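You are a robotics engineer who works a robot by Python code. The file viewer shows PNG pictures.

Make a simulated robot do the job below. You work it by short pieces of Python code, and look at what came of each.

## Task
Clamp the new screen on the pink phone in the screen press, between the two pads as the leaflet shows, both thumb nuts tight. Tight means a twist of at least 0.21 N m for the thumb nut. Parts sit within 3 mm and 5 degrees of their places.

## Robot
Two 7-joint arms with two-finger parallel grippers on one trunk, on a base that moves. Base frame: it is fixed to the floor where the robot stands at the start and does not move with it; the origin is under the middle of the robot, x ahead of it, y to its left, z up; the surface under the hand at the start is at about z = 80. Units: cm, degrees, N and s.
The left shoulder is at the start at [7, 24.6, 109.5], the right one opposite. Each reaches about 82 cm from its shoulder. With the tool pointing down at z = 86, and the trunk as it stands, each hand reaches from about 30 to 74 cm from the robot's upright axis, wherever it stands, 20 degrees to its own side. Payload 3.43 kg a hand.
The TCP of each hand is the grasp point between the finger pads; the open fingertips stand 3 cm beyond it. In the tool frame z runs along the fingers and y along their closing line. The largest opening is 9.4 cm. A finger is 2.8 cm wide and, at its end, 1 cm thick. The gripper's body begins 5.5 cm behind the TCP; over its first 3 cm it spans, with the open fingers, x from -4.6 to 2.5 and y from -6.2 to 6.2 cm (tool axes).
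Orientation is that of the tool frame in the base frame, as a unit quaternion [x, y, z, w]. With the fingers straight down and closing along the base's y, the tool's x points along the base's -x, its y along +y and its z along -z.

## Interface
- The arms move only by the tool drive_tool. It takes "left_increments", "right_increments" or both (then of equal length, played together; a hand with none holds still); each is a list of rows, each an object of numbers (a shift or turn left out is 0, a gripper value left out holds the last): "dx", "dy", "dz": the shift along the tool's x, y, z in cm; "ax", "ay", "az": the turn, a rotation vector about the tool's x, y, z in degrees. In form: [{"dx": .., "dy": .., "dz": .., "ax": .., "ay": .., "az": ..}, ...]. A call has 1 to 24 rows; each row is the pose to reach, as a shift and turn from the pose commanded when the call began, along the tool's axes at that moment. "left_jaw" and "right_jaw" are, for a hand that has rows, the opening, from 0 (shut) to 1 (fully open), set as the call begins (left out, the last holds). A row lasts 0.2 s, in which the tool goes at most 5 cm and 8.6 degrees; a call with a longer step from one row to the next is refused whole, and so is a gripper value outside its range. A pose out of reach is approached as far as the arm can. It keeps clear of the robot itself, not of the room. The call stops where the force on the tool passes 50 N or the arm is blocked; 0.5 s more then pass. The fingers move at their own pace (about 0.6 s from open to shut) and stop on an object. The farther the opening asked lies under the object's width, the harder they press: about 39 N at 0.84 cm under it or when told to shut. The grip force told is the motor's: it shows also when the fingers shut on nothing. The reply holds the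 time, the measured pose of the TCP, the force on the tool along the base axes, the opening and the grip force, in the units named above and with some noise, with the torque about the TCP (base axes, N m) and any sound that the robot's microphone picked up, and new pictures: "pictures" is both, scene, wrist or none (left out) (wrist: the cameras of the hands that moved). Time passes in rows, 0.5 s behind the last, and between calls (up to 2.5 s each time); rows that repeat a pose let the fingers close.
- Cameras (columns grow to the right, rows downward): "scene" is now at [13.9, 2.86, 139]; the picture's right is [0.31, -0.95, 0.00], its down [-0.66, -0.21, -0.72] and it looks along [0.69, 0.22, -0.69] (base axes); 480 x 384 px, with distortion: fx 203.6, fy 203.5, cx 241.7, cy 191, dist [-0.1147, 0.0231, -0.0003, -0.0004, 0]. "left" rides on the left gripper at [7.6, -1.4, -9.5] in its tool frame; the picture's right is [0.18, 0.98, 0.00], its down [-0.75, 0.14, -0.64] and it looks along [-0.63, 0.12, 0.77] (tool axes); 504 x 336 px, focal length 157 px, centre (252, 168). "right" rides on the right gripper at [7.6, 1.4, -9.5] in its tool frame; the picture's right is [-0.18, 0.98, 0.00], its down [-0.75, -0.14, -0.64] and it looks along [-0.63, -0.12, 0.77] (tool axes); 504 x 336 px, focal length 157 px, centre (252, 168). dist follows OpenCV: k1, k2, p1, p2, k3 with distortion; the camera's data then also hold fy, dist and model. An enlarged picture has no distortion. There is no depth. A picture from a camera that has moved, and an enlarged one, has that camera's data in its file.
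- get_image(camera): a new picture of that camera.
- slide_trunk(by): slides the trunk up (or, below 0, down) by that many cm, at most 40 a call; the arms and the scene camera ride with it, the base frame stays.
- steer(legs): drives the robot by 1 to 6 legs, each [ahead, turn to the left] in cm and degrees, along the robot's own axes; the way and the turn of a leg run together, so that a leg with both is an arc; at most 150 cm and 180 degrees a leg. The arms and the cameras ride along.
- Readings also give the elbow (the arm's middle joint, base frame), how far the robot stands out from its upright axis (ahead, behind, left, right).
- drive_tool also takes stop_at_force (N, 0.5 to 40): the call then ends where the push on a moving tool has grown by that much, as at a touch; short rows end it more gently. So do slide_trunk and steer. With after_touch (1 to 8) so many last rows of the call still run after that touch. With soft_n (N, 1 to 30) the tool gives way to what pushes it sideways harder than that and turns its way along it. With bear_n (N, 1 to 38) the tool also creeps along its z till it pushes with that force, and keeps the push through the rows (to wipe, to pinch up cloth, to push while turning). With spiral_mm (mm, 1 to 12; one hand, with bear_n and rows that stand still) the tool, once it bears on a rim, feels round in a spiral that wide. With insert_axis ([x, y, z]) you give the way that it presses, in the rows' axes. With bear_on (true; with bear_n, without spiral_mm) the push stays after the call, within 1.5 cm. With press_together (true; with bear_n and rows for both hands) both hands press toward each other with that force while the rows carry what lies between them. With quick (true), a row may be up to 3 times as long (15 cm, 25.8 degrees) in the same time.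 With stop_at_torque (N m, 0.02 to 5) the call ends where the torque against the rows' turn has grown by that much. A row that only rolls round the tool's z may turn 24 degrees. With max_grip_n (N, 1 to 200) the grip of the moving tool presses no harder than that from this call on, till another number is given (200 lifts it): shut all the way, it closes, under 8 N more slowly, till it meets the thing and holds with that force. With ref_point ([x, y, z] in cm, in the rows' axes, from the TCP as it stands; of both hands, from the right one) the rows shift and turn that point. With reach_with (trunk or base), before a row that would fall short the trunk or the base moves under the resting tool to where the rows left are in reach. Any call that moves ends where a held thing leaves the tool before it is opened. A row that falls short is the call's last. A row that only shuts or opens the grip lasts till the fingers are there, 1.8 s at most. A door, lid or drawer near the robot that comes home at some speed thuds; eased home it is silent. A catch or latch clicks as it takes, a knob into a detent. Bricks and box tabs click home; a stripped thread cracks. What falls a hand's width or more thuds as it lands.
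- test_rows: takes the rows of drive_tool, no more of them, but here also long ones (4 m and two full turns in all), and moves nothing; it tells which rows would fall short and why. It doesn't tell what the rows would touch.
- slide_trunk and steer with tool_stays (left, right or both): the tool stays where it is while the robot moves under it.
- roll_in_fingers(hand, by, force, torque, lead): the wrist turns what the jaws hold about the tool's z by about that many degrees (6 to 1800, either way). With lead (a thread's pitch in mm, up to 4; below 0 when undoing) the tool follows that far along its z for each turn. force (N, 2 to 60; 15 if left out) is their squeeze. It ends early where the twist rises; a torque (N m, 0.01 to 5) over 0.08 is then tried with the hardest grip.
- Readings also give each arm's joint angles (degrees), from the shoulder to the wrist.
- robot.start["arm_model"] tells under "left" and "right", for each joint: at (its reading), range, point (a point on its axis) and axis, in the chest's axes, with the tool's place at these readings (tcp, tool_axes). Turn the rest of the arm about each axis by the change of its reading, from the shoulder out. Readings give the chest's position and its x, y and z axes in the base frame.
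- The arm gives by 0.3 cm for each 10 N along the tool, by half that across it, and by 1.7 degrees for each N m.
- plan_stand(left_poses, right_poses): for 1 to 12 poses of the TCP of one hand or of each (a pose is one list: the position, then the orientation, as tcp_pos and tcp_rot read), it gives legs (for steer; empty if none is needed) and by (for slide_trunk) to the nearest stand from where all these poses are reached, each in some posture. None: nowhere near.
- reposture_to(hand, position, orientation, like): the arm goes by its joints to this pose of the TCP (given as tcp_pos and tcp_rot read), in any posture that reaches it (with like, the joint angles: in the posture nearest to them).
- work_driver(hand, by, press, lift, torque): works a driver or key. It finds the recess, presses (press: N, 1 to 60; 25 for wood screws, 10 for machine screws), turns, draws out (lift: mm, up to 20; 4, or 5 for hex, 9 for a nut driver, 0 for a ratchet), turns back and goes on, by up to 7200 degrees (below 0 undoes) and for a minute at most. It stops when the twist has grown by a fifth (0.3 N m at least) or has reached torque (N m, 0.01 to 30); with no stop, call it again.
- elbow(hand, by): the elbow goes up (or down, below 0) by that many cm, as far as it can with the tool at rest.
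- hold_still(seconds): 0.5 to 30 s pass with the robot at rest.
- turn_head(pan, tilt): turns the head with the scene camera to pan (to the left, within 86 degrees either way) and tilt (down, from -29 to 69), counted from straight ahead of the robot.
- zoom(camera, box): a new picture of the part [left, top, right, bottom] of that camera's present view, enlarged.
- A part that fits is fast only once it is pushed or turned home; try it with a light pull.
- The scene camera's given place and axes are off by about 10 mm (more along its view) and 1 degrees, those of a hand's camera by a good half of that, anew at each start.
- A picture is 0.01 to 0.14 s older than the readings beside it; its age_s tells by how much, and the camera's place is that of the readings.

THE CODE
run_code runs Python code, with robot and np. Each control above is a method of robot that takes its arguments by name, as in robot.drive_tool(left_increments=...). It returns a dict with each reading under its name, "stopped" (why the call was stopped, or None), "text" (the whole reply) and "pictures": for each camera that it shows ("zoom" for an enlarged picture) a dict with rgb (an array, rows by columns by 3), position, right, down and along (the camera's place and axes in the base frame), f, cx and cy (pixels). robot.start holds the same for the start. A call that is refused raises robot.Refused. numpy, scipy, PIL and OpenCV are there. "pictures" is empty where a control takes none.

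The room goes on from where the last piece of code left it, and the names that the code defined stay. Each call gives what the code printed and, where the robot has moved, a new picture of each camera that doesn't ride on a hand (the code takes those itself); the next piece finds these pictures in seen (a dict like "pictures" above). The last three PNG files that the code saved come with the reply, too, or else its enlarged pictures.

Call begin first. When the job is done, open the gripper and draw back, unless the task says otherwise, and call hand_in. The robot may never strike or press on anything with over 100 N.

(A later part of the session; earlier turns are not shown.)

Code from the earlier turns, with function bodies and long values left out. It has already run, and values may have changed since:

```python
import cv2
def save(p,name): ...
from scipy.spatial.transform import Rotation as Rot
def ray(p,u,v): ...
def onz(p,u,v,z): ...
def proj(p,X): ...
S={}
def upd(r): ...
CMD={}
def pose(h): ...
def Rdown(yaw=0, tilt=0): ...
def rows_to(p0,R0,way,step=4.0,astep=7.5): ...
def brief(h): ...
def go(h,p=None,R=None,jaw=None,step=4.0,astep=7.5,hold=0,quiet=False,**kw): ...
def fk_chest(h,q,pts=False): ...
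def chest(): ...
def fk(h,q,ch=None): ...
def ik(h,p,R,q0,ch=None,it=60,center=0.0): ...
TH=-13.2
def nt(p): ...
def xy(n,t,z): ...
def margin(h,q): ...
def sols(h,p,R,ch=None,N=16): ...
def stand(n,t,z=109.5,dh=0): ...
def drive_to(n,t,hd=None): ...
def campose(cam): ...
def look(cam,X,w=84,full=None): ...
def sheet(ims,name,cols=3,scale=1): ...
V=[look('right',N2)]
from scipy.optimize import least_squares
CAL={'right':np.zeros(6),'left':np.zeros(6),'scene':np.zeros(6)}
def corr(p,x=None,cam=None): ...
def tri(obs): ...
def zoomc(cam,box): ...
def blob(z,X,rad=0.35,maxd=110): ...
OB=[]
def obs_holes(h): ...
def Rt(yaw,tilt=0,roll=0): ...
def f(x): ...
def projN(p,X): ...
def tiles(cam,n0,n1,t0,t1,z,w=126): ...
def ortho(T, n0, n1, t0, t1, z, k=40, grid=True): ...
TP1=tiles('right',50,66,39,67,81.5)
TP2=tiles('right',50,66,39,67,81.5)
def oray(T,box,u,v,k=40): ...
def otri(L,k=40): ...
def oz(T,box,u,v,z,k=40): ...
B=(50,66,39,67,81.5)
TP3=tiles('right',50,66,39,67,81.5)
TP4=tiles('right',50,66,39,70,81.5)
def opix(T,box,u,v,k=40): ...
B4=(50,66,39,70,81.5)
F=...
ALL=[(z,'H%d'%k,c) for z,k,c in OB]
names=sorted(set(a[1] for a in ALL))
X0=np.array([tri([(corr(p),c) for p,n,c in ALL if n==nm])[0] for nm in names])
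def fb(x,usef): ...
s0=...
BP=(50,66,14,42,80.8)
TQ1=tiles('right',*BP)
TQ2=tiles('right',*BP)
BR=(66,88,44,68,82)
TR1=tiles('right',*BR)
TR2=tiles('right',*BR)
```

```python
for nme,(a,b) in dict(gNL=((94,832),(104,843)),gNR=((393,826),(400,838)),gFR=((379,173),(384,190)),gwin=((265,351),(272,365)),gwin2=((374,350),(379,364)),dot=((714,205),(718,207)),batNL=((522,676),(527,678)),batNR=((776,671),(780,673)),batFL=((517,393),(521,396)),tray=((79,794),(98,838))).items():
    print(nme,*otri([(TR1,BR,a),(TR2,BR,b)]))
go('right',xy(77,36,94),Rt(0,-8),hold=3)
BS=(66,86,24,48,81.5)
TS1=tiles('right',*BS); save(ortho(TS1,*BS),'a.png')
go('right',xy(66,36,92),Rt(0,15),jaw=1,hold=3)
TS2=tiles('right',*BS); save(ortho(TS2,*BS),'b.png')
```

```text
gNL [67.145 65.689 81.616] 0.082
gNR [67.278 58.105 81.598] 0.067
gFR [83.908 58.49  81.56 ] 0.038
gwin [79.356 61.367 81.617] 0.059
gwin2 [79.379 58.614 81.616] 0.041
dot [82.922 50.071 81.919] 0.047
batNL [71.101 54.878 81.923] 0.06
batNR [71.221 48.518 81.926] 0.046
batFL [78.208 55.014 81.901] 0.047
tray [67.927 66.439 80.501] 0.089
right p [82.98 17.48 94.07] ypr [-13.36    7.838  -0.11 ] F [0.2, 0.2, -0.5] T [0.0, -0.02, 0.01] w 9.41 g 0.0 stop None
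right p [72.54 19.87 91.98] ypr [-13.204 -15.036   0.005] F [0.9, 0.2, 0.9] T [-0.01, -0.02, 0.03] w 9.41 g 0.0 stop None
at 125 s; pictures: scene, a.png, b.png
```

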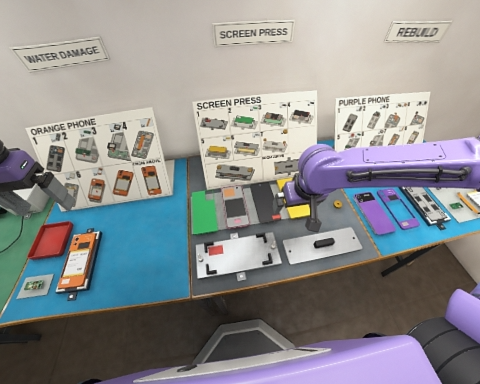

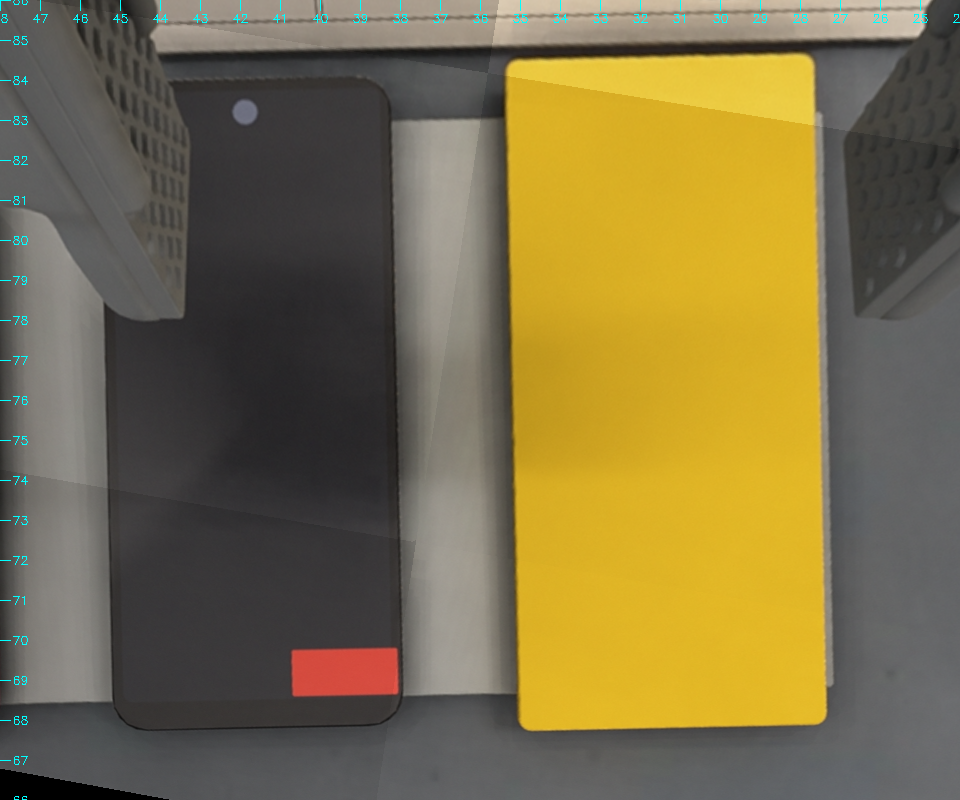

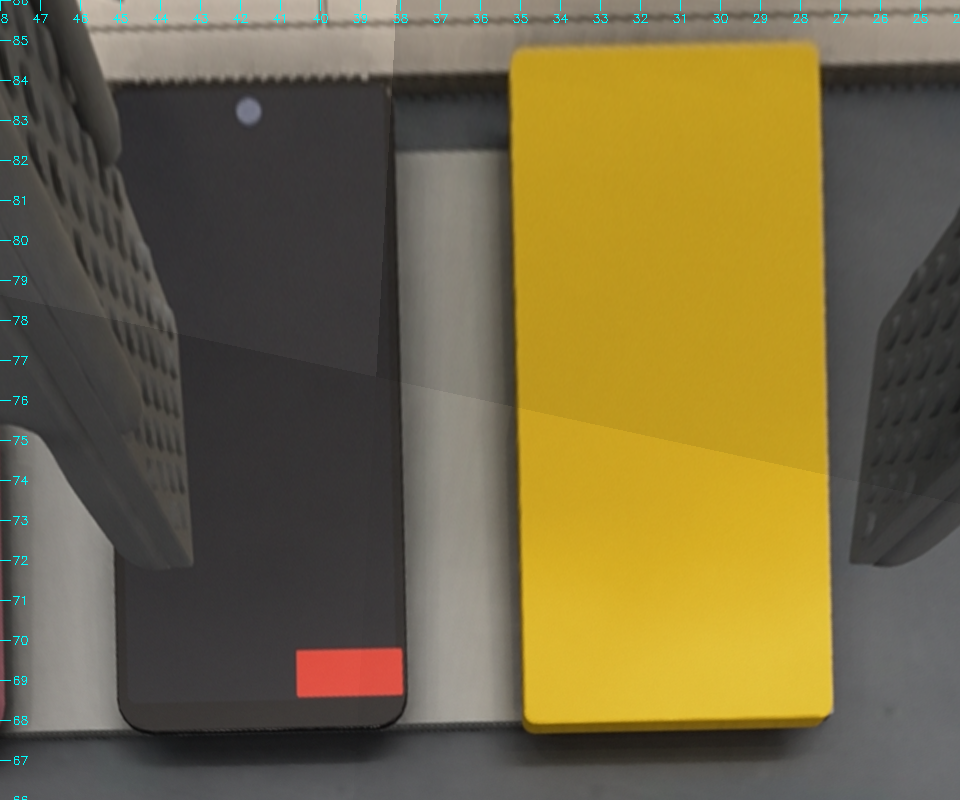

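```python
for nme,(a,b) in dict(sdot=((245,112),(249,111)),red1=((292,650),(297,650)),red2=((398,694),(403,694)),yNL=((519,730),(524,724)),yNR=((827,723),(833,714)),yFL=((505,60),(510,46)),yFR=((814,54),(820,42))).items():
    print(nme,*otri([(TS1,BS,a),(TS2,BS,b)]))
print(oz(TR1,BR,290,156,80),oz(TR2,BR,298,208,80))
go('right',xy(66,36,100),Rt(0,0),quiet=True)
CAMT={'left':np.array([7.6,-1.4,-9.5]),'right':np.array([7.6,1.4,-9.5])}
def tcp_for_cam(h,C,R): return np.array(C)-R.apply(CAMT[h])
for nm,C,R in [('side',xy(59,84,91),Rt(-90,50)),('side45',xy(52,82,91),Rt(-70,50)),('diag',xy(44,76,92),Rt(-45,50))]:
    p=tcp_for_cam('left',C,R); print(nm,nt(p))
    for q,m,el in sols('left',p,R): print(q.round(0),round(m),nt(el).round(0))
print(S['left_joint angles'],nt(pose('left')[0]))
```

```text
sdot [83.18  41.817 81.537] 0.05
red1 [69.754 40.638 81.499] 0.062
red2 [68.651 37.988 81.499] 0.062
yNL [67.775 34.988 81.7  ] 0.059
yNR [67.954 27.402 81.801] 0.051
yFL [84.295 35.351 81.855] 0.058
yFR [84.487 27.714 81.784] 0.053
[85.172 60.96  80.   ] [85.774 61.034 80.   ]
side [60.4   71.837 90.715]
[ 150.    0.  -11.  130. -131.   71.    3.] 14 [ 46.  81. 133.]
[147.  70.  17. 130. -21. -43. -67.] 14 [ 38. 107. 117.]
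[106.  82.  61. 130. 113.  54. 102.] 14 [ 37. 109. 110.]
[ 91.  83.  77. 130. 111.  56. 103.] 14 [ 36. 109. 109.]
[110.  82.  57. 130. -37. -54. -50.] 14 [ 37. 109. 110.]
[ 94.  83.  74. 130. -39. -56. -47.] 14 [ 36. 109. 109.]
[ -59.   99. -135.  130.  117.   52.  101.] 7 [ 37. 109. 111.]
side45 [57.475 71.05  90.715]
diag [53.59  68.39  91.715]
[169.8, -11.3, -27.8, 108.7, 38.8, -80.6, -9.3] [ 64.95   92.382 108.28 ]
at 126 s; pictures: scene
```

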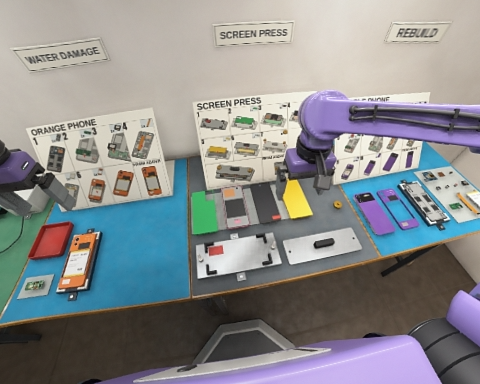

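```python
RL=Rt(-90,50); pL=tcp_for_cam('left',xy(60,88,92),RL); print(nt(pL))
pL0=pL+np.array([0,0,12])+xy(0,4,0)
q1,e,el=ik('left',pL0,RL,[147,55,17,128,-21,-50,-67],center=0.05); print(q1,e,nt(el))
q0=np.array(S['left_joint angles'])
for a in np.linspace(0,1,9):
    q=q0+(q1-q0)*a; t_,R_,P_,A_=fk_chest('left',q,True); c,Rc=chest(); print(nt(c+Rc.apply(t_)).round(0),nt(c+Rc.apply(P_[3])).round(0),nt(c+Rc.apply(P_[5])).round(0))
```

```text
[61.4   75.837 91.715]
[ 170.       6.792  -22.74   122.849   70.897  -89.391 -109.528] 0.3383629814140595 [ 37.274  85.221 137.046]
[ 65.  92. 108.] [ 37.  76. 137.] [ 65.  92. 127.]
[ 64.  91. 107.] [ 37.  77. 137.] [ 65.  93. 126.]
[ 64.  89. 106.] [ 37.  79. 137.] [ 64.  94. 124.]
[ 63.  88. 105.] [ 37.  80. 137.] [ 64.  94. 123.]
[ 63.  86. 104.] [ 37.  81. 137.] [ 63.  94. 121.]
[ 62.  84. 104.] [ 37.  82. 137.] [ 63.  94. 120.]
[ 62.  83. 103.] [ 37.  83. 137.] [ 63.  95. 118.]
[ 62.  81. 103.] [ 37.  84. 137.] [ 62.  95. 117.]
[ 61.  80. 103.] [ 37.  85. 137.] [ 61.  94. 116.]
at 126 s; pictures: none, as the robot has not moved
```

```python
q2,e,el=ik('left',pL,RL,[150,60,17,128,-21,-45,-67],center=0.02); print(q2,e,nt(el))
q1,e,el=ik('left',pL0,RL,q2,center=0.02); print(q1,e,nt(el))
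p0,R0=pose('left')
print(robot.test_rows(left_increments=rows_to(p0,R0,[(pL0,RL),(pL,RL)]))['text'])
r=go('left',pL0,RL); print(r['text'])
```

```text
[156.304  77.604   9.867 126.283 -22.417 -55.523 -62.829] 1.8276914824613213e-14 [ 35.35  108.854 114.309]
[ 170.       8.07   -22.248  122.857   69.362  -88.297 -109.048] 0.6983466137866432 [ 37.274  85.835 136.94 ]
every row is in reach
left p [ 78.02  63.73 103.78] ypr [-103.765  -49.99     0.506] F [0.5, -0.1, -0.3] T [0.03, 0.0, -0.01] w 9.4 g 0.1 stop None
clock: 129.4
left_tcp_pos: [78.02, 63.73, 103.78]
left_tcp_rot: [0.712, 0.561, -0.33, 0.264]
left_force: [0.5, -0.1, -0.3]
left_wrist_torque: [0.03, 0.0, -0.01]
left_gripper_width: 9.4
left_finger_force: 0.1
left_joint angles: [167.0, -1.2, -26.3, 122.9, 80.6, -97.0, -112.0]
left_elbow: [55.9, 70.46, 136.83]
right_tcp_pos: [72.39, 20.23, 100.21]
right_tcp_rot: [0.116, 0.993, -0.001, -0.001]
right_force: [-0.6, 0.0, -0.9]
right_wrist_torque: [-0.01, 0.02, 0.01]
right_gripper_width: 9.41
right_finger_force: 0.0
right_joint angles: [143.8, 44.6, 45.8, 114.9, -30.9, -90.4, 77.5]
right_elbow: [44.83, 2.09, 126.13]
left joints allow a turn about the tool's z of: [60.0, -280.0]
trunk travel left (down, up): [-67.3, 16.7]
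robot x, y, heading: [34.89, 49.73, -13.9]
stands out: [49.6, 27.2, 44.1, 51.2]
chest position: [34.42, 49.62, 109.19]
chest axes: [[0.97, -0.2433, -0.0001], [0.2433, 0.97, 0.0], [0.0001, 0.0, 1.0]]
head pan, tilt: [-8.0, 50.0]
at 129 s; pictures: scene
```

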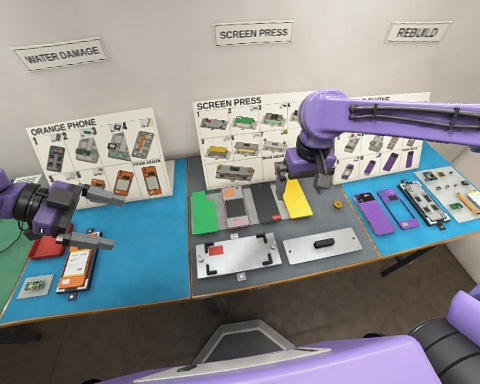

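```python
r=go('left',pL,RL,hold=2)
L0=dict(campose('left')); L0['cam']='left'
a=look('left',xy(59,56,83),w=126); b=look('left',xy(75,58,81.5),w=126); c=look('left',xy(58,28,81.5),w=84)
sheet([L0['rgb'][::-1,::-1],a['rgb'][::-1,::-1],b['rgb'][::-1,::-1],c['rgb'][::-1,::-1]],'a.png',2,1.5)
```

```text
left p [77.06 59.76 91.7 ] ypr [-102.935  -49.992   -0.513] F [0.3, 0.5, -0.9] T [-0.04, -0.01, 0.02] w 9.4 g 0.0 stop None
at 131 s; pictures: scene, a.png
```

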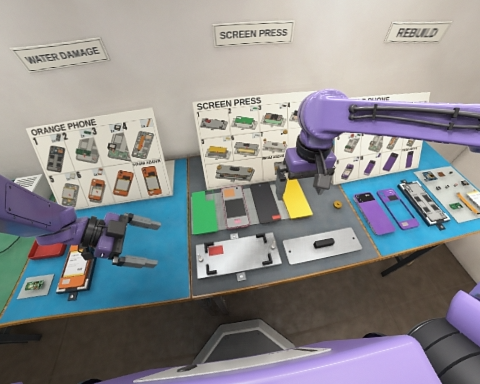

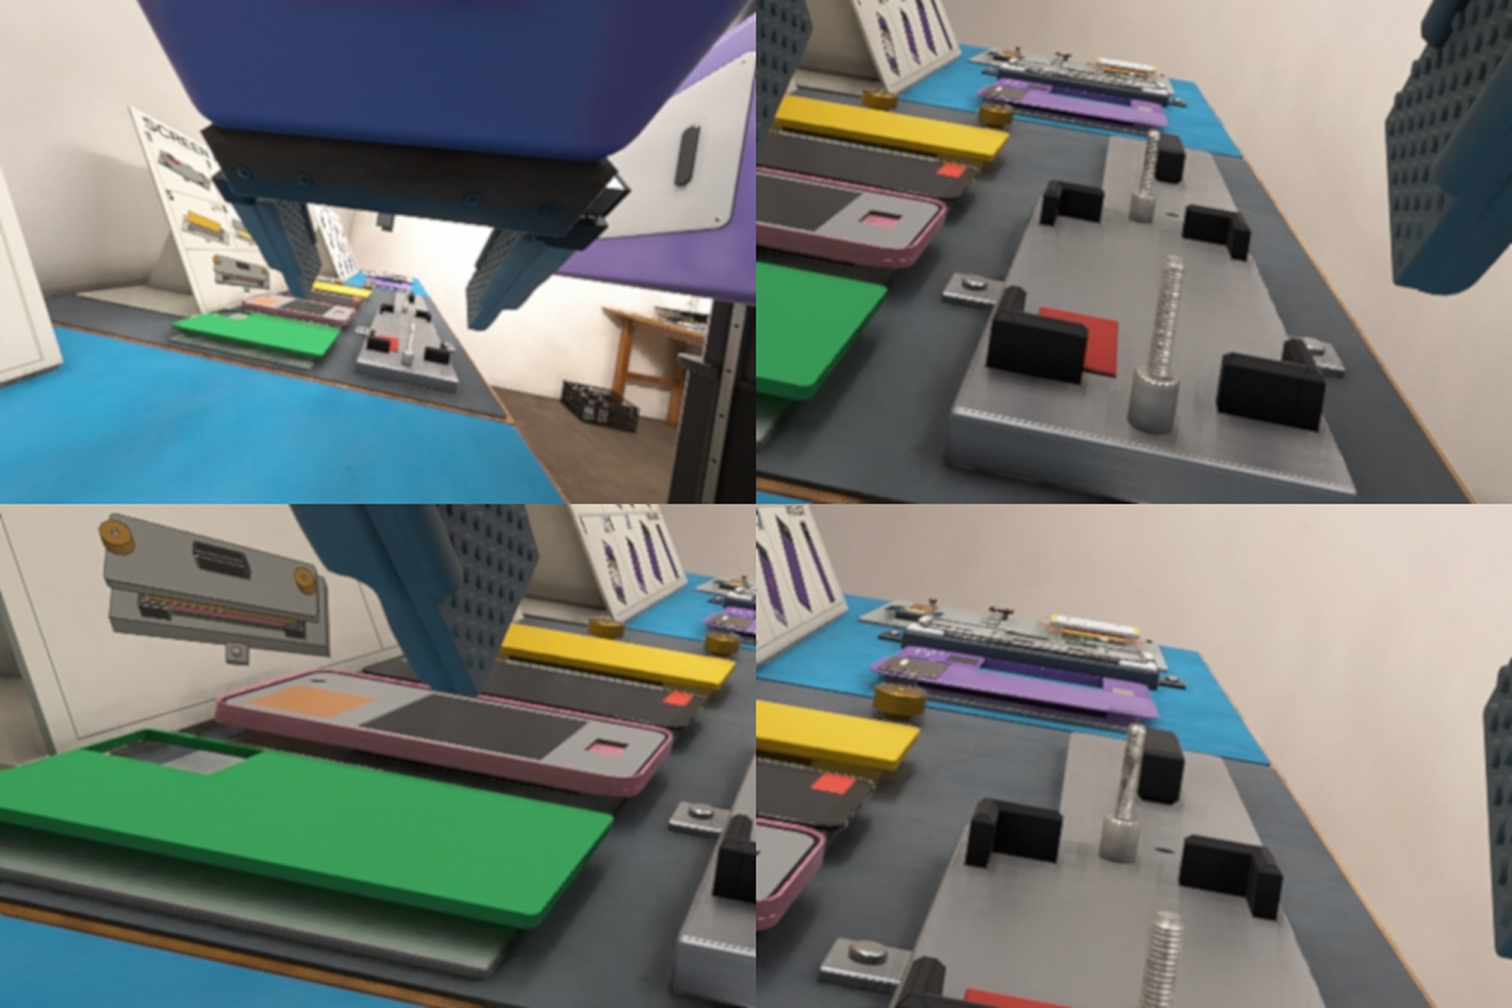

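```python
def fine(h,p,R,tol=0.05,atol=0.2,n=3,**kw):
    go(h,p,R,hold=2,quiet=True,**kw)
    for i in range(n):
        if S['stopped']: break
        p1,R1=pose(h)
        if np.linalg.norm(p1-p)<tol and np.degrees((R1.inv()*R).magnitude())<atol: break
        go(h,p,R,hold=2,quiet=True)
    st(h)
def st(h):
    p,R=pose(h); e=(Rot.from_euler('z',-TH,degrees=True)*R*Rot.from_quat([0,1,0,0]).inv()).as_euler('ZYX',degrees=True)
    print(h,'ntz',nt(p),'ypr',e,'F',S[h+'_force'],'T',S[h+'_wrist_torque'],'w',S[h+'_gripper_width'],'g',S[h+'_finger_force'],S.get('stopped') or '')
def mark(im,box,pts,col=(255,0,0),k=40,closed=True):
    n0,n1,t0,t1,z=box; P=np.array([[(t1-t)*k,(n1-n)*k] for n,t in pts])
    cv2.polylines(im,[np.round((P-0.5)*8).astype(np.int32)],closed,col,1,cv2.LINE_AA,3); return im
def rect(n,t,yaw,L,W):
    a=np.radians(yaw); u=np.array([np.cos(a),np.sin(a)]); v=np.array([-np.sin(a),np.cos(a)])
    return [np.array([n,t])+i*u*L/2+j*v*W/2 for i,j in((1,1),(1,-1),(-1,-1),(-1,1))]
def side(X,w=126,cam='left'):
    z=look(cam,X,w=w); return z['rgb'][::-1,::-1].copy()
go('right',xy(75.5,62.08,92),Rt(1.3),jaw=0.96,quiet=True)
fine('right',xy(75.55,62.08,86),Rt(1.3))
bx=(66,86,55,69,81.6); T=tiles('right',*bx); im=ortho(T,*bx); mark(im,bx,rect(75.55,62.08,1.3,16.6,7.6)); save(im,'a.png')
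sheet([side(xy(75.5,62,82))],'b.png',1,1.5)
```

```text
right ntz [75.76 62.06 86.06] ypr [ 0.912 -0.126 -0.102] F [-0.1, -0.6, 0.3] T [0.05, -0.01, -0.05] w 9.0 g 0.0
at 137 s; pictures: scene, a.png, b.png
```

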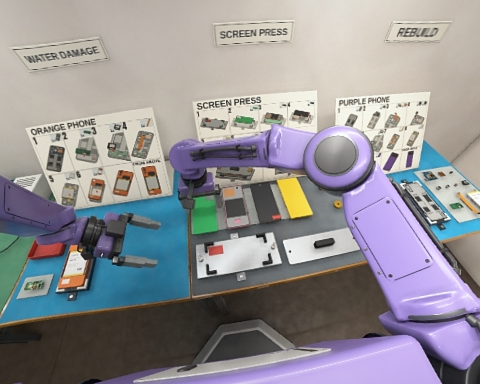

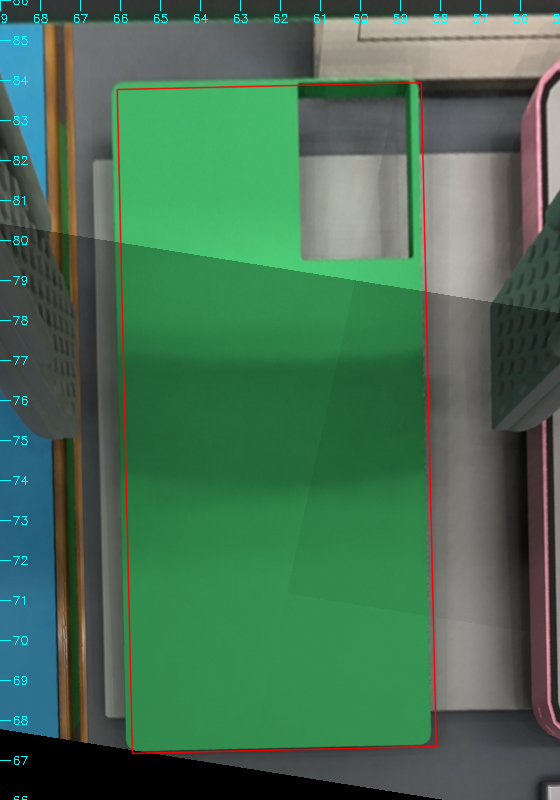

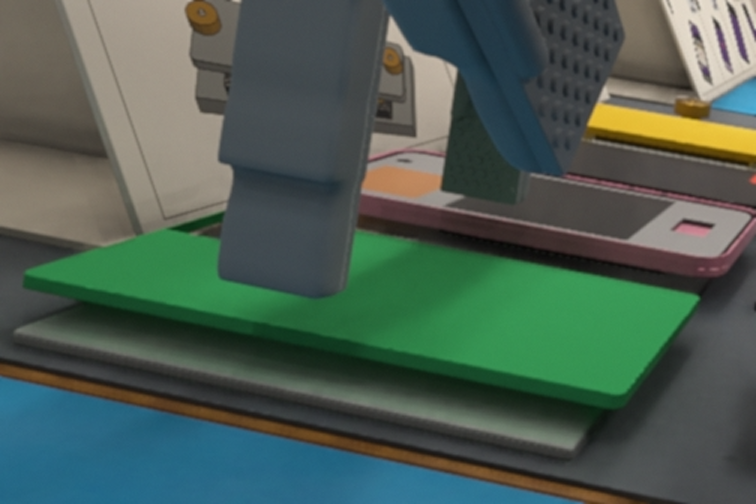

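```python
def step(h,d=(0,0,0),a=(0,0,0),n=2,**kw):
    row=dict(dx=float(d[0]),dy=float(d[1]),dz=float(d[2]),ax=float(a[0]),ay=float(a[1]),az=float(a[2]))
    return upd(robot.drive_tool(**{h+'_increments':[row]*n},**kw))
def wincorner():
    z=zoomc('right',BOXW); g=z['rgb'].astype(np.float32); return cv2.GaussianBlur(g[...,1]-g[...,0],(0,0),1.5),z
u,v=proj(corr(dict(campose('right'),cam='right')),xy(67.3,58.3,81.6)); BOXW=[u-42,max(v-28,0),u+42,max(v-28,0)+56]; print(BOXW)
def seen_corner():
    g,z=wincorner(); m=g>40; ys,xs=np.nonzero(m); P=np.array([nt(onz(corr(z),x+.5,y+.5,81.6)) for x,y in zip(xs[::7],ys[::7])])
    return np.percentile(P[:,0],0.3),np.percentile(P[:,1],0.3)
cum=np.zeros(3)
for d in [(0,0,0),(.1,0,0),(.1,0,0),(.1,0,0),(.1,0,0),(-.1,0,0),(-.1,0,0),(-.1,0,0),(-.1,0,0),(0,.1,0),(0,.1,0),(0,.1,0),(0,-.1,0),(0,-.1,0),(0,-.1,0),(0,0,-.1),(0,0,-.1),(0,0,-.1),(0,0,.1),(0,0,.1),(0,0,.1)]:
    step('right',d); cum+=d; p,R=pose('right'); print(cum,nt(p),np.round(seen_corner(),3),S['right_tcp_rot'])
```

```text
[np.float64(132.29190031955818), 0, np.float64(216.29190031955818), 56]
[0. 0. 0.] [75.758 62.069 86.05 ] [67.326 58.234] [0.107, 0.994, -0.001, 0.001]
[0.1 0.  0. ] [75.591 61.907 86.13 ] [67.182 58.177] [0.107, 0.994, -0.001, 0.001]
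[0.2 0.  0. ] [75.48  61.942 85.93 ] [67.325 58.011] [0.107, 0.994, -0.001, 0.001]
[0.3 0.  0. ] [75.441 61.933 86.   ] [67.236 58.132] [0.107, 0.994, -0.001, 0.001]
[0.4 0.  0. ] [75.286 62.113 86.07 ] [67.235 58.025] [0.107, 0.994, -0.001, 0.002]
[0.3 0.  0. ] [75.288 62.103 86.08 ] [67.255 58.034] [0.107, 0.994, -0.001, 0.002]
[0.2 0.  0. ] [75.424 61.96  86.14 ] [67.185 58.163] [0.107, 0.994, -0.001, 0.002]
[0.1 0.  0. ] [75.481 62.025 86.11 ] [67.269 58.146] [0.107, 0.994, -0.001, 0.002]
[0. 0. 0.] [75.619 62.006 86.01 ] [67.299 58.304] [0.107, 0.994, -0.001, 0.002]
[0.  0.1 0. ] [75.563 61.982 86.03 ] [67.148 58.284] [0.107, 0.994, -0.001, 0.002]
[0.  0.2 0. ] [75.576 62.232 86.07 ] [67.265 58.193] [0.107, 0.994, -0.001, 0.002]
[0.  0.3 0. ] [75.619 62.355 86.   ] [67.224 58.161] [0.107, 0.994, -0.001, 0.002]
[0.  0.2 0. ] [75.714 62.213 85.95 ] [67.212 58.149] [0.107, 0.994, -0.001, 0.002]
[0.  0.1 0. ] [75.751 62.057 85.99 ] [67.406 58.184] [0.107, 0.994, -0.001, 0.002]
[0. 0. 0.] [75.739 61.931 86.14 ] [67.276 58.168] [0.107, 0.994, -0.001, 0.002]
[ 0.   0.  -0.1] [75.556 61.878 86.14 ] [67.321 58.117] [0.107, 0.994, -0.001, 0.002]
[ 0.   0.  -0.2] [75.595 61.887 86.18 ] [67.329 58.114] [0.107, 0.994, -0.001, 0.002]
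[ 0.   0.  -0.3] [75.633 61.989 86.35 ] [67.273 58.14 ] [0.107, 0.994, -0.001, 0.002]
[ 0.   0.  -0.2] [75.74  61.973 86.08 ] [67.254 58.113] [0.107, 0.994, -0.001, 0.002]
[ 0.   0.  -0.1] [75.747 61.985 86.06 ] [67.251 58.119] [0.107, 0.994, -0.001, 0.002]
[ 0.  0. -0.] [75.774 62.001 86.07 ] [67.261 58.171] [0.107, 0.994, -0.001, 0.002]
at 149 s; pictures: scene, 297_zoom.png, 299_zoom.png, 301_zoom.png
```

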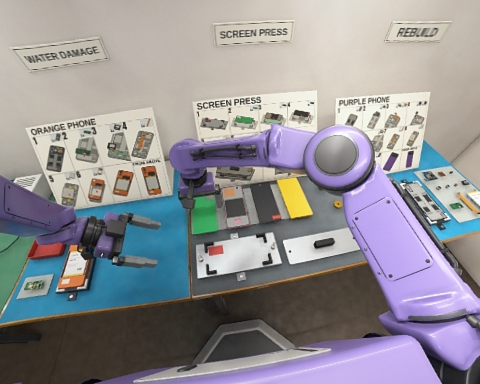

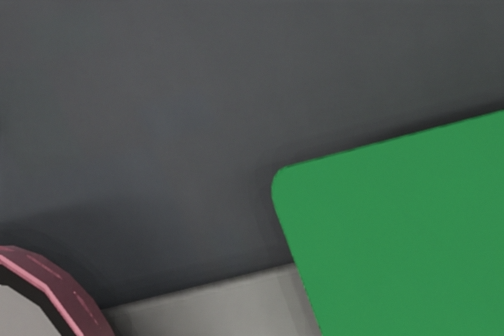

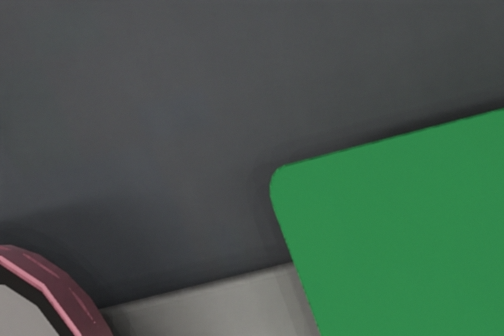

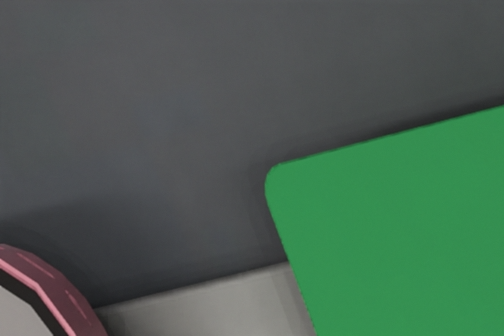

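```python
g,z0=wincorner()
def raw_corner():
    g,z=wincorner(); m=g>40; ys,xs=np.nonzero(m); zc=corr(z0)
    d=zc['along']+np.outer((xs+.5-zc['cx'])/zc['f'],zc['right'])+np.outer((ys+.5-zc['cy'])/zc['f'],zc['down'])
    P=zc['position']+d*((81.6-zc['position'][2])/d[:,2])[:,None]; P=nt(P.T).T
    return np.array([np.percentile(P[:,0],0.3),np.percentile(P[:,1],0.3)]),z
cum=np.zeros(3); c0,_=raw_corner(); p0=nt(pose('right')[0])
for d in [(0,0,0),(0,0,0),(.1,0,0),(.1,0,0),(.1,0,0),(.1,0,0),(-.1,0,0),(-.1,0,0),(-.1,0,0),(-.1,0,0),(0,.1,0),(0,.1,0),(0,.1,0),(0,-.1,0),(0,-.1,0),(0,-.1,0)]:
    step('right',d); cum+=d; p,R=pose('right'); c,z=raw_corner(); print(cum*[-1,1,1],'read',nt(p)-p0,'cam',nt(z['position']-z0['position']),'true',c0-c)
save(np.zeros((8,8,3)),'a.png')
```

```text
[-0.  0.  0.] read [-0.002  0.01  -0.01 ] cam [-0.002  0.01  -0.01 ] true [0.015 0.018]
[-0.  0.  0.] read [-0.002  0.01   0.   ] cam [-0.002  0.01  -0.01 ] true [0.016 0.016]
[-0.1  0.   0. ] read [-0.142  0.08   0.02 ] cam [-0.089 -0.103 -0.13 ] true [-0.046  0.04 ]
[-0.2  0.   0. ] read [-0.117  0.106 -0.02 ] cam [-0.175  0.134 -0.08 ] true [-0.123  0.07 ]
[-0.3  0.   0. ] read [-0.309 -0.042  0.   ] cam [-0.251 -0.069 -0.14 ] true [-0.241  0.002]
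[-0.4  0.   0. ] read [-0.53  -0.104 -0.07 ] cam [-0.378 -0.007 -0.07 ] true [-0.346  0.062]
[-0.3  0.   0. ] read [-0.379 -0.048 -0.01 ] cam [-0.4   -0.001  0.01 ] true [-0.31   0.035]
[-0.2  0.   0. ] read [-0.391 -0.04  -0.02 ] cam [-0.412  0.006  0.01 ] true [-0.274  0.036]
[-0.1  0.   0. ] read [-0.155  0.005 -0.1  ] cam [-0.138  0.019 -0.08 ] true [-0.2    0.034]
[-0.  0.  0.] read [-0.145  0.007 -0.12 ] cam [-0.186 -0.126 -0.03 ] true [-0.098  0.036]
[-0.   0.1  0. ] read [-0.041  0.042 -0.01 ] cam [-0.054  0.141 -0.07 ] true [-0.036  0.124]
[-0.   0.2  0. ] read [-0.144  0.305 -0.1  ] cam [-0.107  0.324 -0.13 ] true [0.    0.245]
[-0.   0.3  0. ] read [-0.065  0.365  0.05 ] cam [0.064 0.251 0.02 ] true [0.038 0.331]
[-0.   0.2  0. ] read [-0.066  0.149 -0.11 ] cam [ 0.085  0.205 -0.02 ] true [0.006 0.26 ]
[-0.   0.1  0. ] read [-0.098  0.069 -0.11 ] cam [ 0.104 -0.048 -0.06 ] true [0.002 0.181]
[-0.  0.  0.] read [-0.155  0.005 -0.02 ] cam [-0.099 -0.105 -0.03 ] true [0.009 0.083]
at 158 s; pictures: scene, a.png
```

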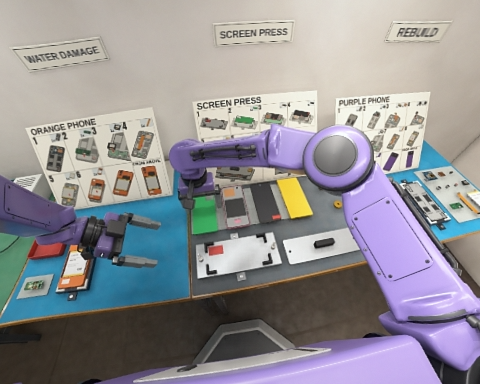

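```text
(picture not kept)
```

```python
CT={}
for h in('right','left'):
    Ps=[];Ms=[]
    for i in range(4):
        upd(robot.hold_still(seconds=0.5)); p,R=pose(h); c=campose(h)
        Ps.append(R.inv().apply(c['position']-p)); Ms.append(R.inv()*Rot.from_matrix(np.array([c['right'],c['down'],c['along']]).T))
    print(np.array(Ps)); CT[h]=(np.mean(Ps,0),Rot.concatenate(Ms).mean()); print(CT[h][1].as_matrix().T)
CMD['right']=(xy(75.70,62.0,86.03),Rt(1.1)); CMD['left']=pose('left')
RES=[]
def mv(h,p=None,R=None,jaw=None,step=4.0,astep=7.5,hold=2,quiet=False,via=(),**kw):
    p0,R0=CMD[h]; p=p0 if p is None else np.array(p,float); R=R0 if R is None else R
    way=list(via)+[(p,R)]; rows=rows_to(p0,R0,way,step,astep)
    if len(rows)+hold>24:
        assert not via
        f=(24-1)/len(rows) if len(rows)>24 else 0.7
        r=mv(h,p0+(p-p0)*f,R0*Rot.from_rotvec((R0.inv()*R).as_rotvec()*f),jaw,step,astep,0,True,**kw)
        if r['stopped']: st(h); return r
        return mv(h,p,R,None,step,astep,hold,quiet,**kw)
    a={h+'_increments':rows+[rows[-1]]*hold}
    if jaw is not None: a[h+'_jaw']=jaw
    r=upd(robot.drive_tool(**a,**kw)); pm,Rm=pose(h)
    if 'out of reach' in r['text']:
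        print([l for l in r['text'].split('\n') if 'reach' in l]); CMD[h]=(pm,Rm)
    elif r['stopped']:
        d=p-p0; f=np.clip((pm-p0)@d/(d@d),0,1) if d@d>1e-6 else 1
        CMD[h]=(p0+f*d,R0*Rot.from_rotvec((R0.inv()*R).as_rotvec()*f)) if d@d>1e-6 and not via else (pm,Rm)
    else:
        CMD[h]=(p,R); RES.append((h,nt(pm-p),(Rm*R.inv()).as_rotvec(degrees=True)))
    for l in r['text'].split('\n'):
        if 'sound' in l or 'heard' in l or 'microphone' in l: print(l)
    if not quiet: st(h)
    return r
def atcmd(p,h='right'):
    q=dict(p); c,R=CMD[h]; q['position']=c+R.apply(CT[h][0]); q['right'],q['down'],q['along']=(R*CT[h][1]).as_matrix().T; return q
def rtiles(bx,w=126): return [atcmd(p) for p in tiles('right',*bx,w=w)]
mv('right',xy(75.55,62.2,85.3),Rt(1.3))
bx=(66,86,55,69,81.6); T=rtiles(bx); im=ortho(T,*bx); mark(im,bx,rect(75.55,62.2,1.3,16.6,7.6)); sheet([im],'a.png',1,1.3)
```

```text
[[ 7.694  1.266 -9.619]
 [ 7.704  1.264 -9.609]
 [ 7.704  1.264 -9.609]
 [ 7.706  1.273 -9.609]]
[[-0.181  0.984 -0.002]
 [-0.753 -0.14  -0.643]
 [-0.632 -0.115  0.766]]
[[ 7.54  -1.468 -9.52 ]
 [ 7.54  -1.468 -9.52 ]
 [ 7.534 -1.466 -9.512]
 [ 7.54  -1.468 -9.52 ]]
[[ 0.185  0.983  0.   ]
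 [-0.753  0.142 -0.642]
 [-0.631  0.119  0.766]]
right ntz [75.483 62.19  85.22 ] ypr [ 0.798 -0.126 -0.102] F [-0.9, -0.2, 0.2] T [-0.02, -0.03, 0.03] w 9.0 g 0.1
at 163 s; pictures: scene, a.png
```

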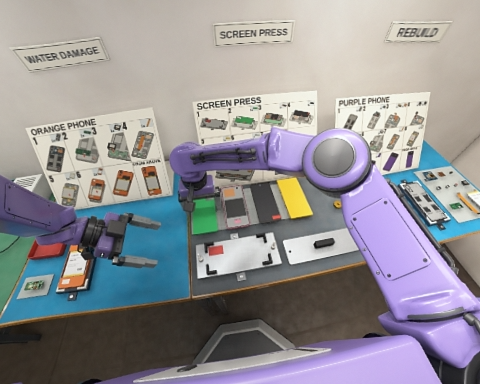

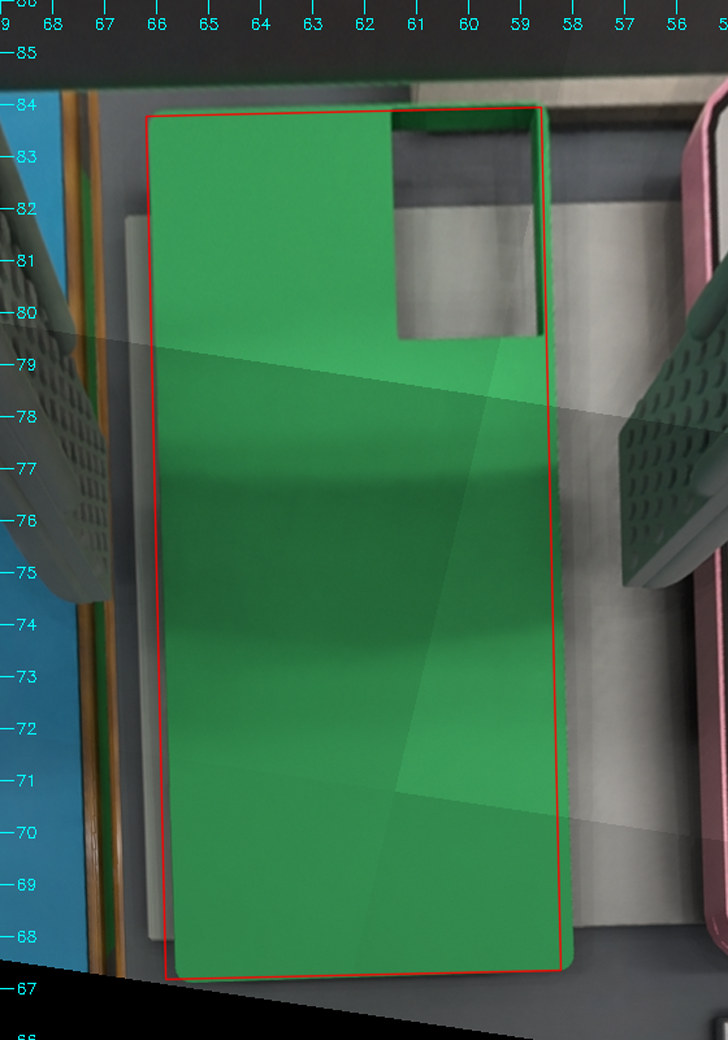

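```python
pics=[z for z,k,c in OB]+[T_[0] for T_ in (TP1,TP2,TP3,TP4,TQ1,TQ2,TR1,TR2,TS1,TS2)]+V
Ps=np.array([z['tcp'][1].inv().apply(z['position']-z['tcp'][0]) for z in pics]); Ms=Rot.concatenate([z['tcp'][1].inv()*Rot.from_matrix(np.array([z['right'],z['down'],z['along']]).T) for z in pics])
print(Ps.mean(0),Ps.std(0),Ms.mean().as_matrix().T)
CT['right']=(Ps.mean(0),Ms.mean()); CT['left']=(Ps.mean(0)*[1,-1,1],CT['left'][1])
T=[atcmd(p) for p in T]
bf=(72,80,55,69,82.3); im=ortho(T,*bf,k=80); mark(im,bf,rect(75.55,62.2,1.3,2.8,S['right_gripper_width']),k=80); save(im,'a.png')
im=ortho(T,*bx); mark(im,bx,rect(75.55,62.2,1.3,16.6,7.6)); sheet([im],'b.png',1,1.3)
```

```text
[ 7.671  1.441 -9.612] [0.083 0.077 0.093] [[-0.184  0.983  0.   ]
 [-0.754 -0.141 -0.642]
 [-0.631 -0.118  0.767]]
at 163 s; pictures: a.png, b.png
```

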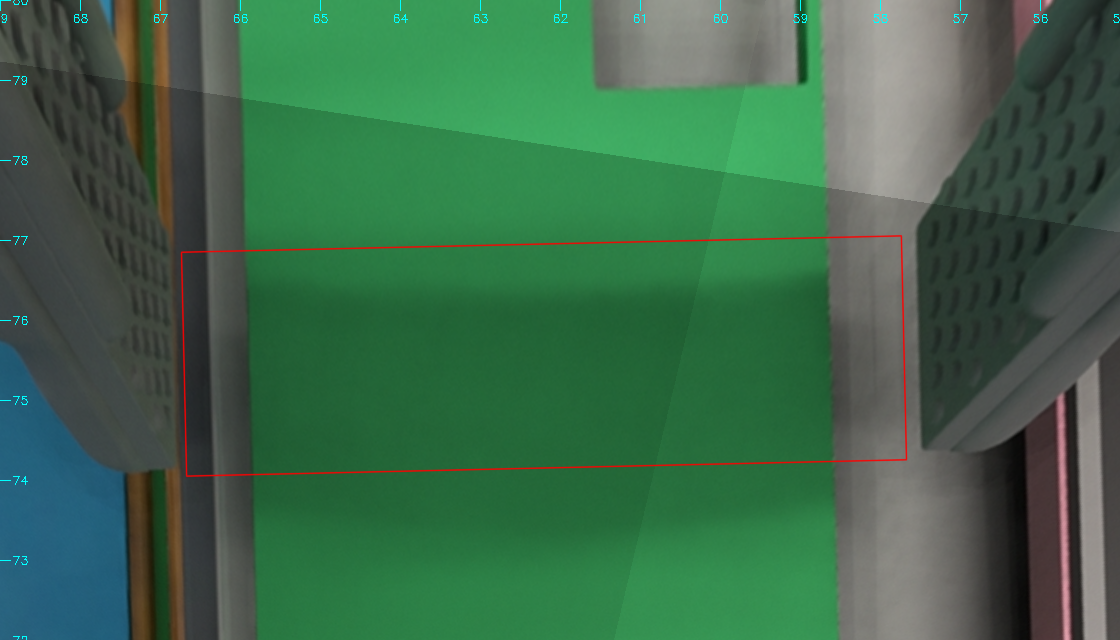

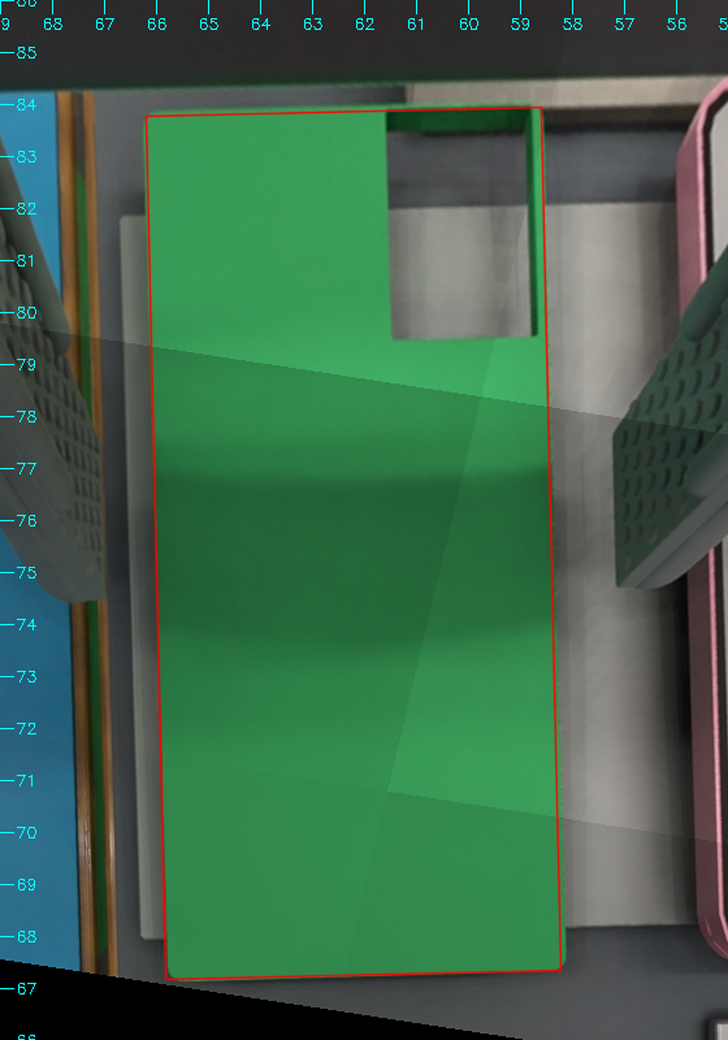

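```python
mv('right',xy(75.55,62.2,84.15),Rt(1.4),step=0.3,stop_at_force=4)
a=side(xy(75.5,66,81.6),w=84)
mv('right',jaw=0.5,hold=8,max_grip_n=12)
b=side(xy(75.5,66,81.6),w=84)
sheet([a,b],'a.png',2,1.5)
```

```text
right ntz [75.368 62.111 84.07 ] ypr [ 1.379 -0.306  0.377] F [-0.3, 0.3, -0.1] T [-0.01, -0.02, 0.0] w 9.0 g 0.1 
right ntz [75.39  62.147 84.04 ] ypr [ 1.379 -0.193  0.365] F [-0.6, 0.5, -0.5] T [0.01, 0.02, -0.01] w 7.56 g 11.1
at 167 s; pictures: scene, a.png
```

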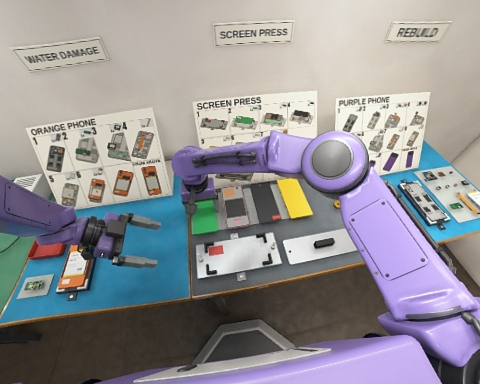

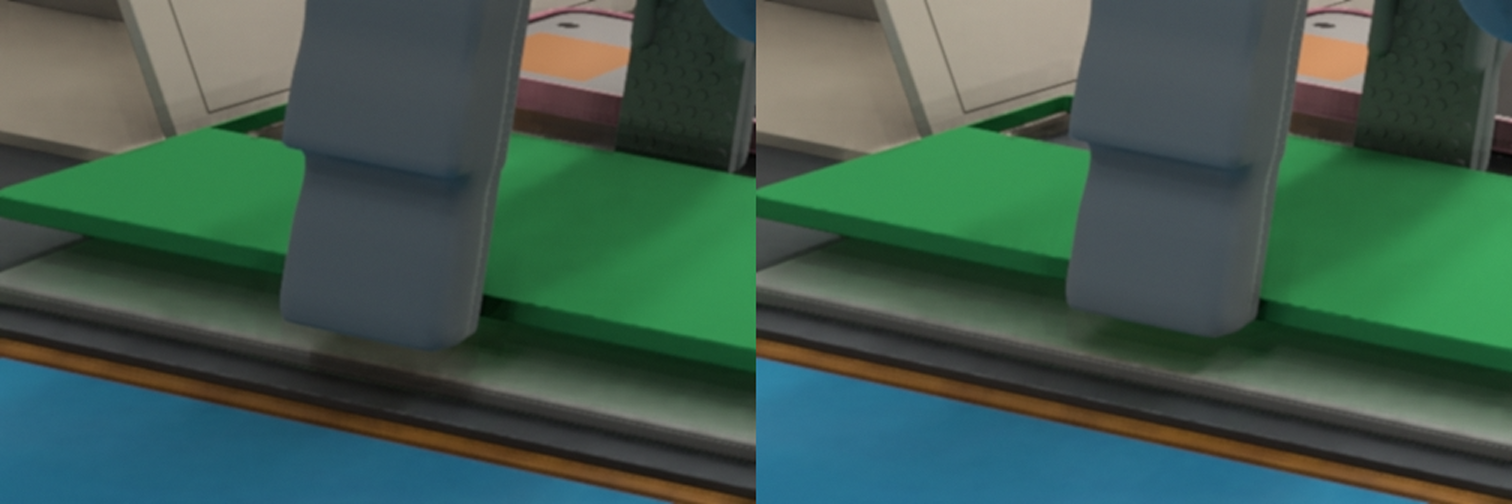

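```python
mv('right',xy(75.55,62.2,86),step=0.7)
a=side(xy(75.5,62,83.4),w=168)
mv('right',xy(74,61,91),step=2,quiet=True,hold=0)
mv('right',xy(66,55,91),step=2.5,quiet=True,hold=0)
PC=(59.02,53.28); PY=1.2
mv('right',xy(*PC,91),Rt(90+PY),step=2.5,astep=6)
b=side(xy(59,56,85),w=168)
sheet([a,b],'a.png',2,1.5)
```

```text
right ntz [75.518 62.218 85.99 ] ypr [ 1.379 -0.193  0.365] F [-0.4, -0.1, -0.4] T [0.01, -0.01, 0.03] w 7.56 g 10.3 
right ntz [59.084 53.064 91.02 ] ypr [90.859 -0.394  0.124] F [-0.3, -0.6, -0.7] T [-0.03, -0.02, -0.05] w 7.56 g 10.6
at 175 s; pictures: scene, a.png
```

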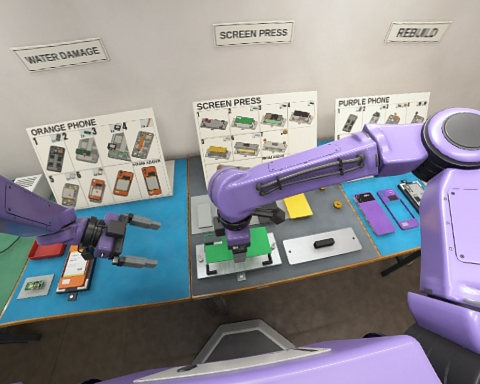

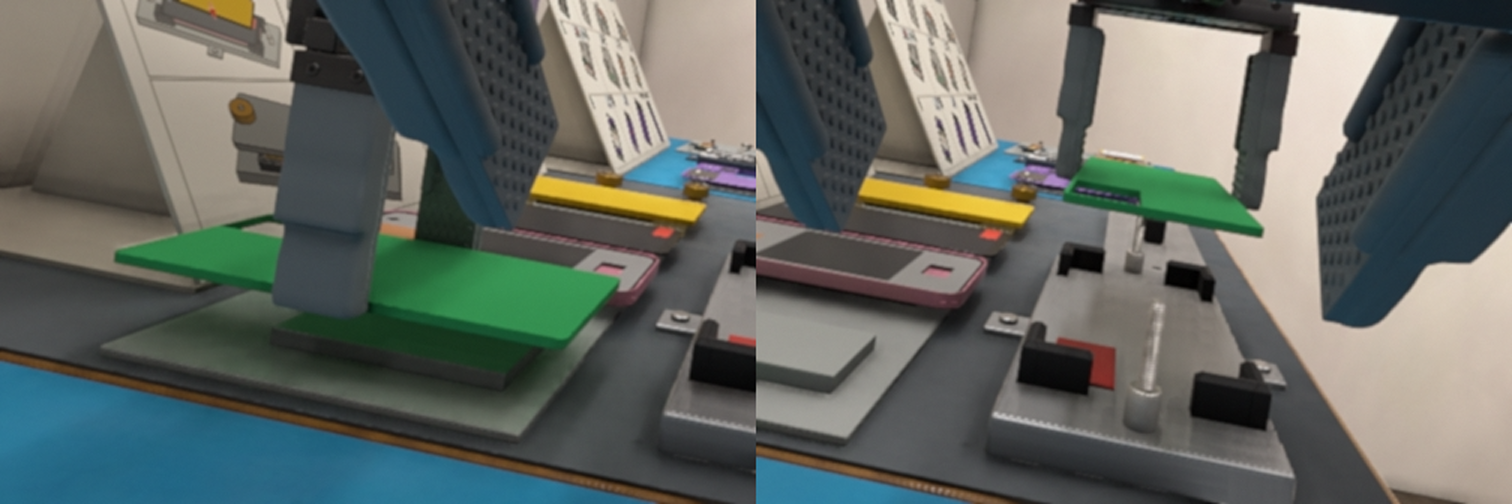

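```python
mv('right',xy(*PC,86.25),step=1.5)
bx=(53,65,41,64,82.9); T=rtiles(bx)
im=ortho(T,*bx,k=60); mark(im,bx,rect(*PC,90+PY,16.8,7.8),k=60); save(im,'a.png')
bx2=(53,65,41,64,86.25-2.55); im=ortho(T,*bx2,k=60); mark(im,bx2,rect(*PC,90+PY,16.6,7.6),k=60); save(im,'b.png')
a=side(xy(59,61,83),w=84); b=zoomc('scene',[195,220,285,292])
sheet([a,b],'c.png',2,1.5)
```

```text
right ntz [59.004 53.23  86.22 ] ypr [91.271 -0.233  0.106] F [0.3, -0.3, -0.5] T [0.01, -0.01, 0.02] w 7.56 g 10.7
at 176 s; pictures: scene, a.png, b.png, c.png
```

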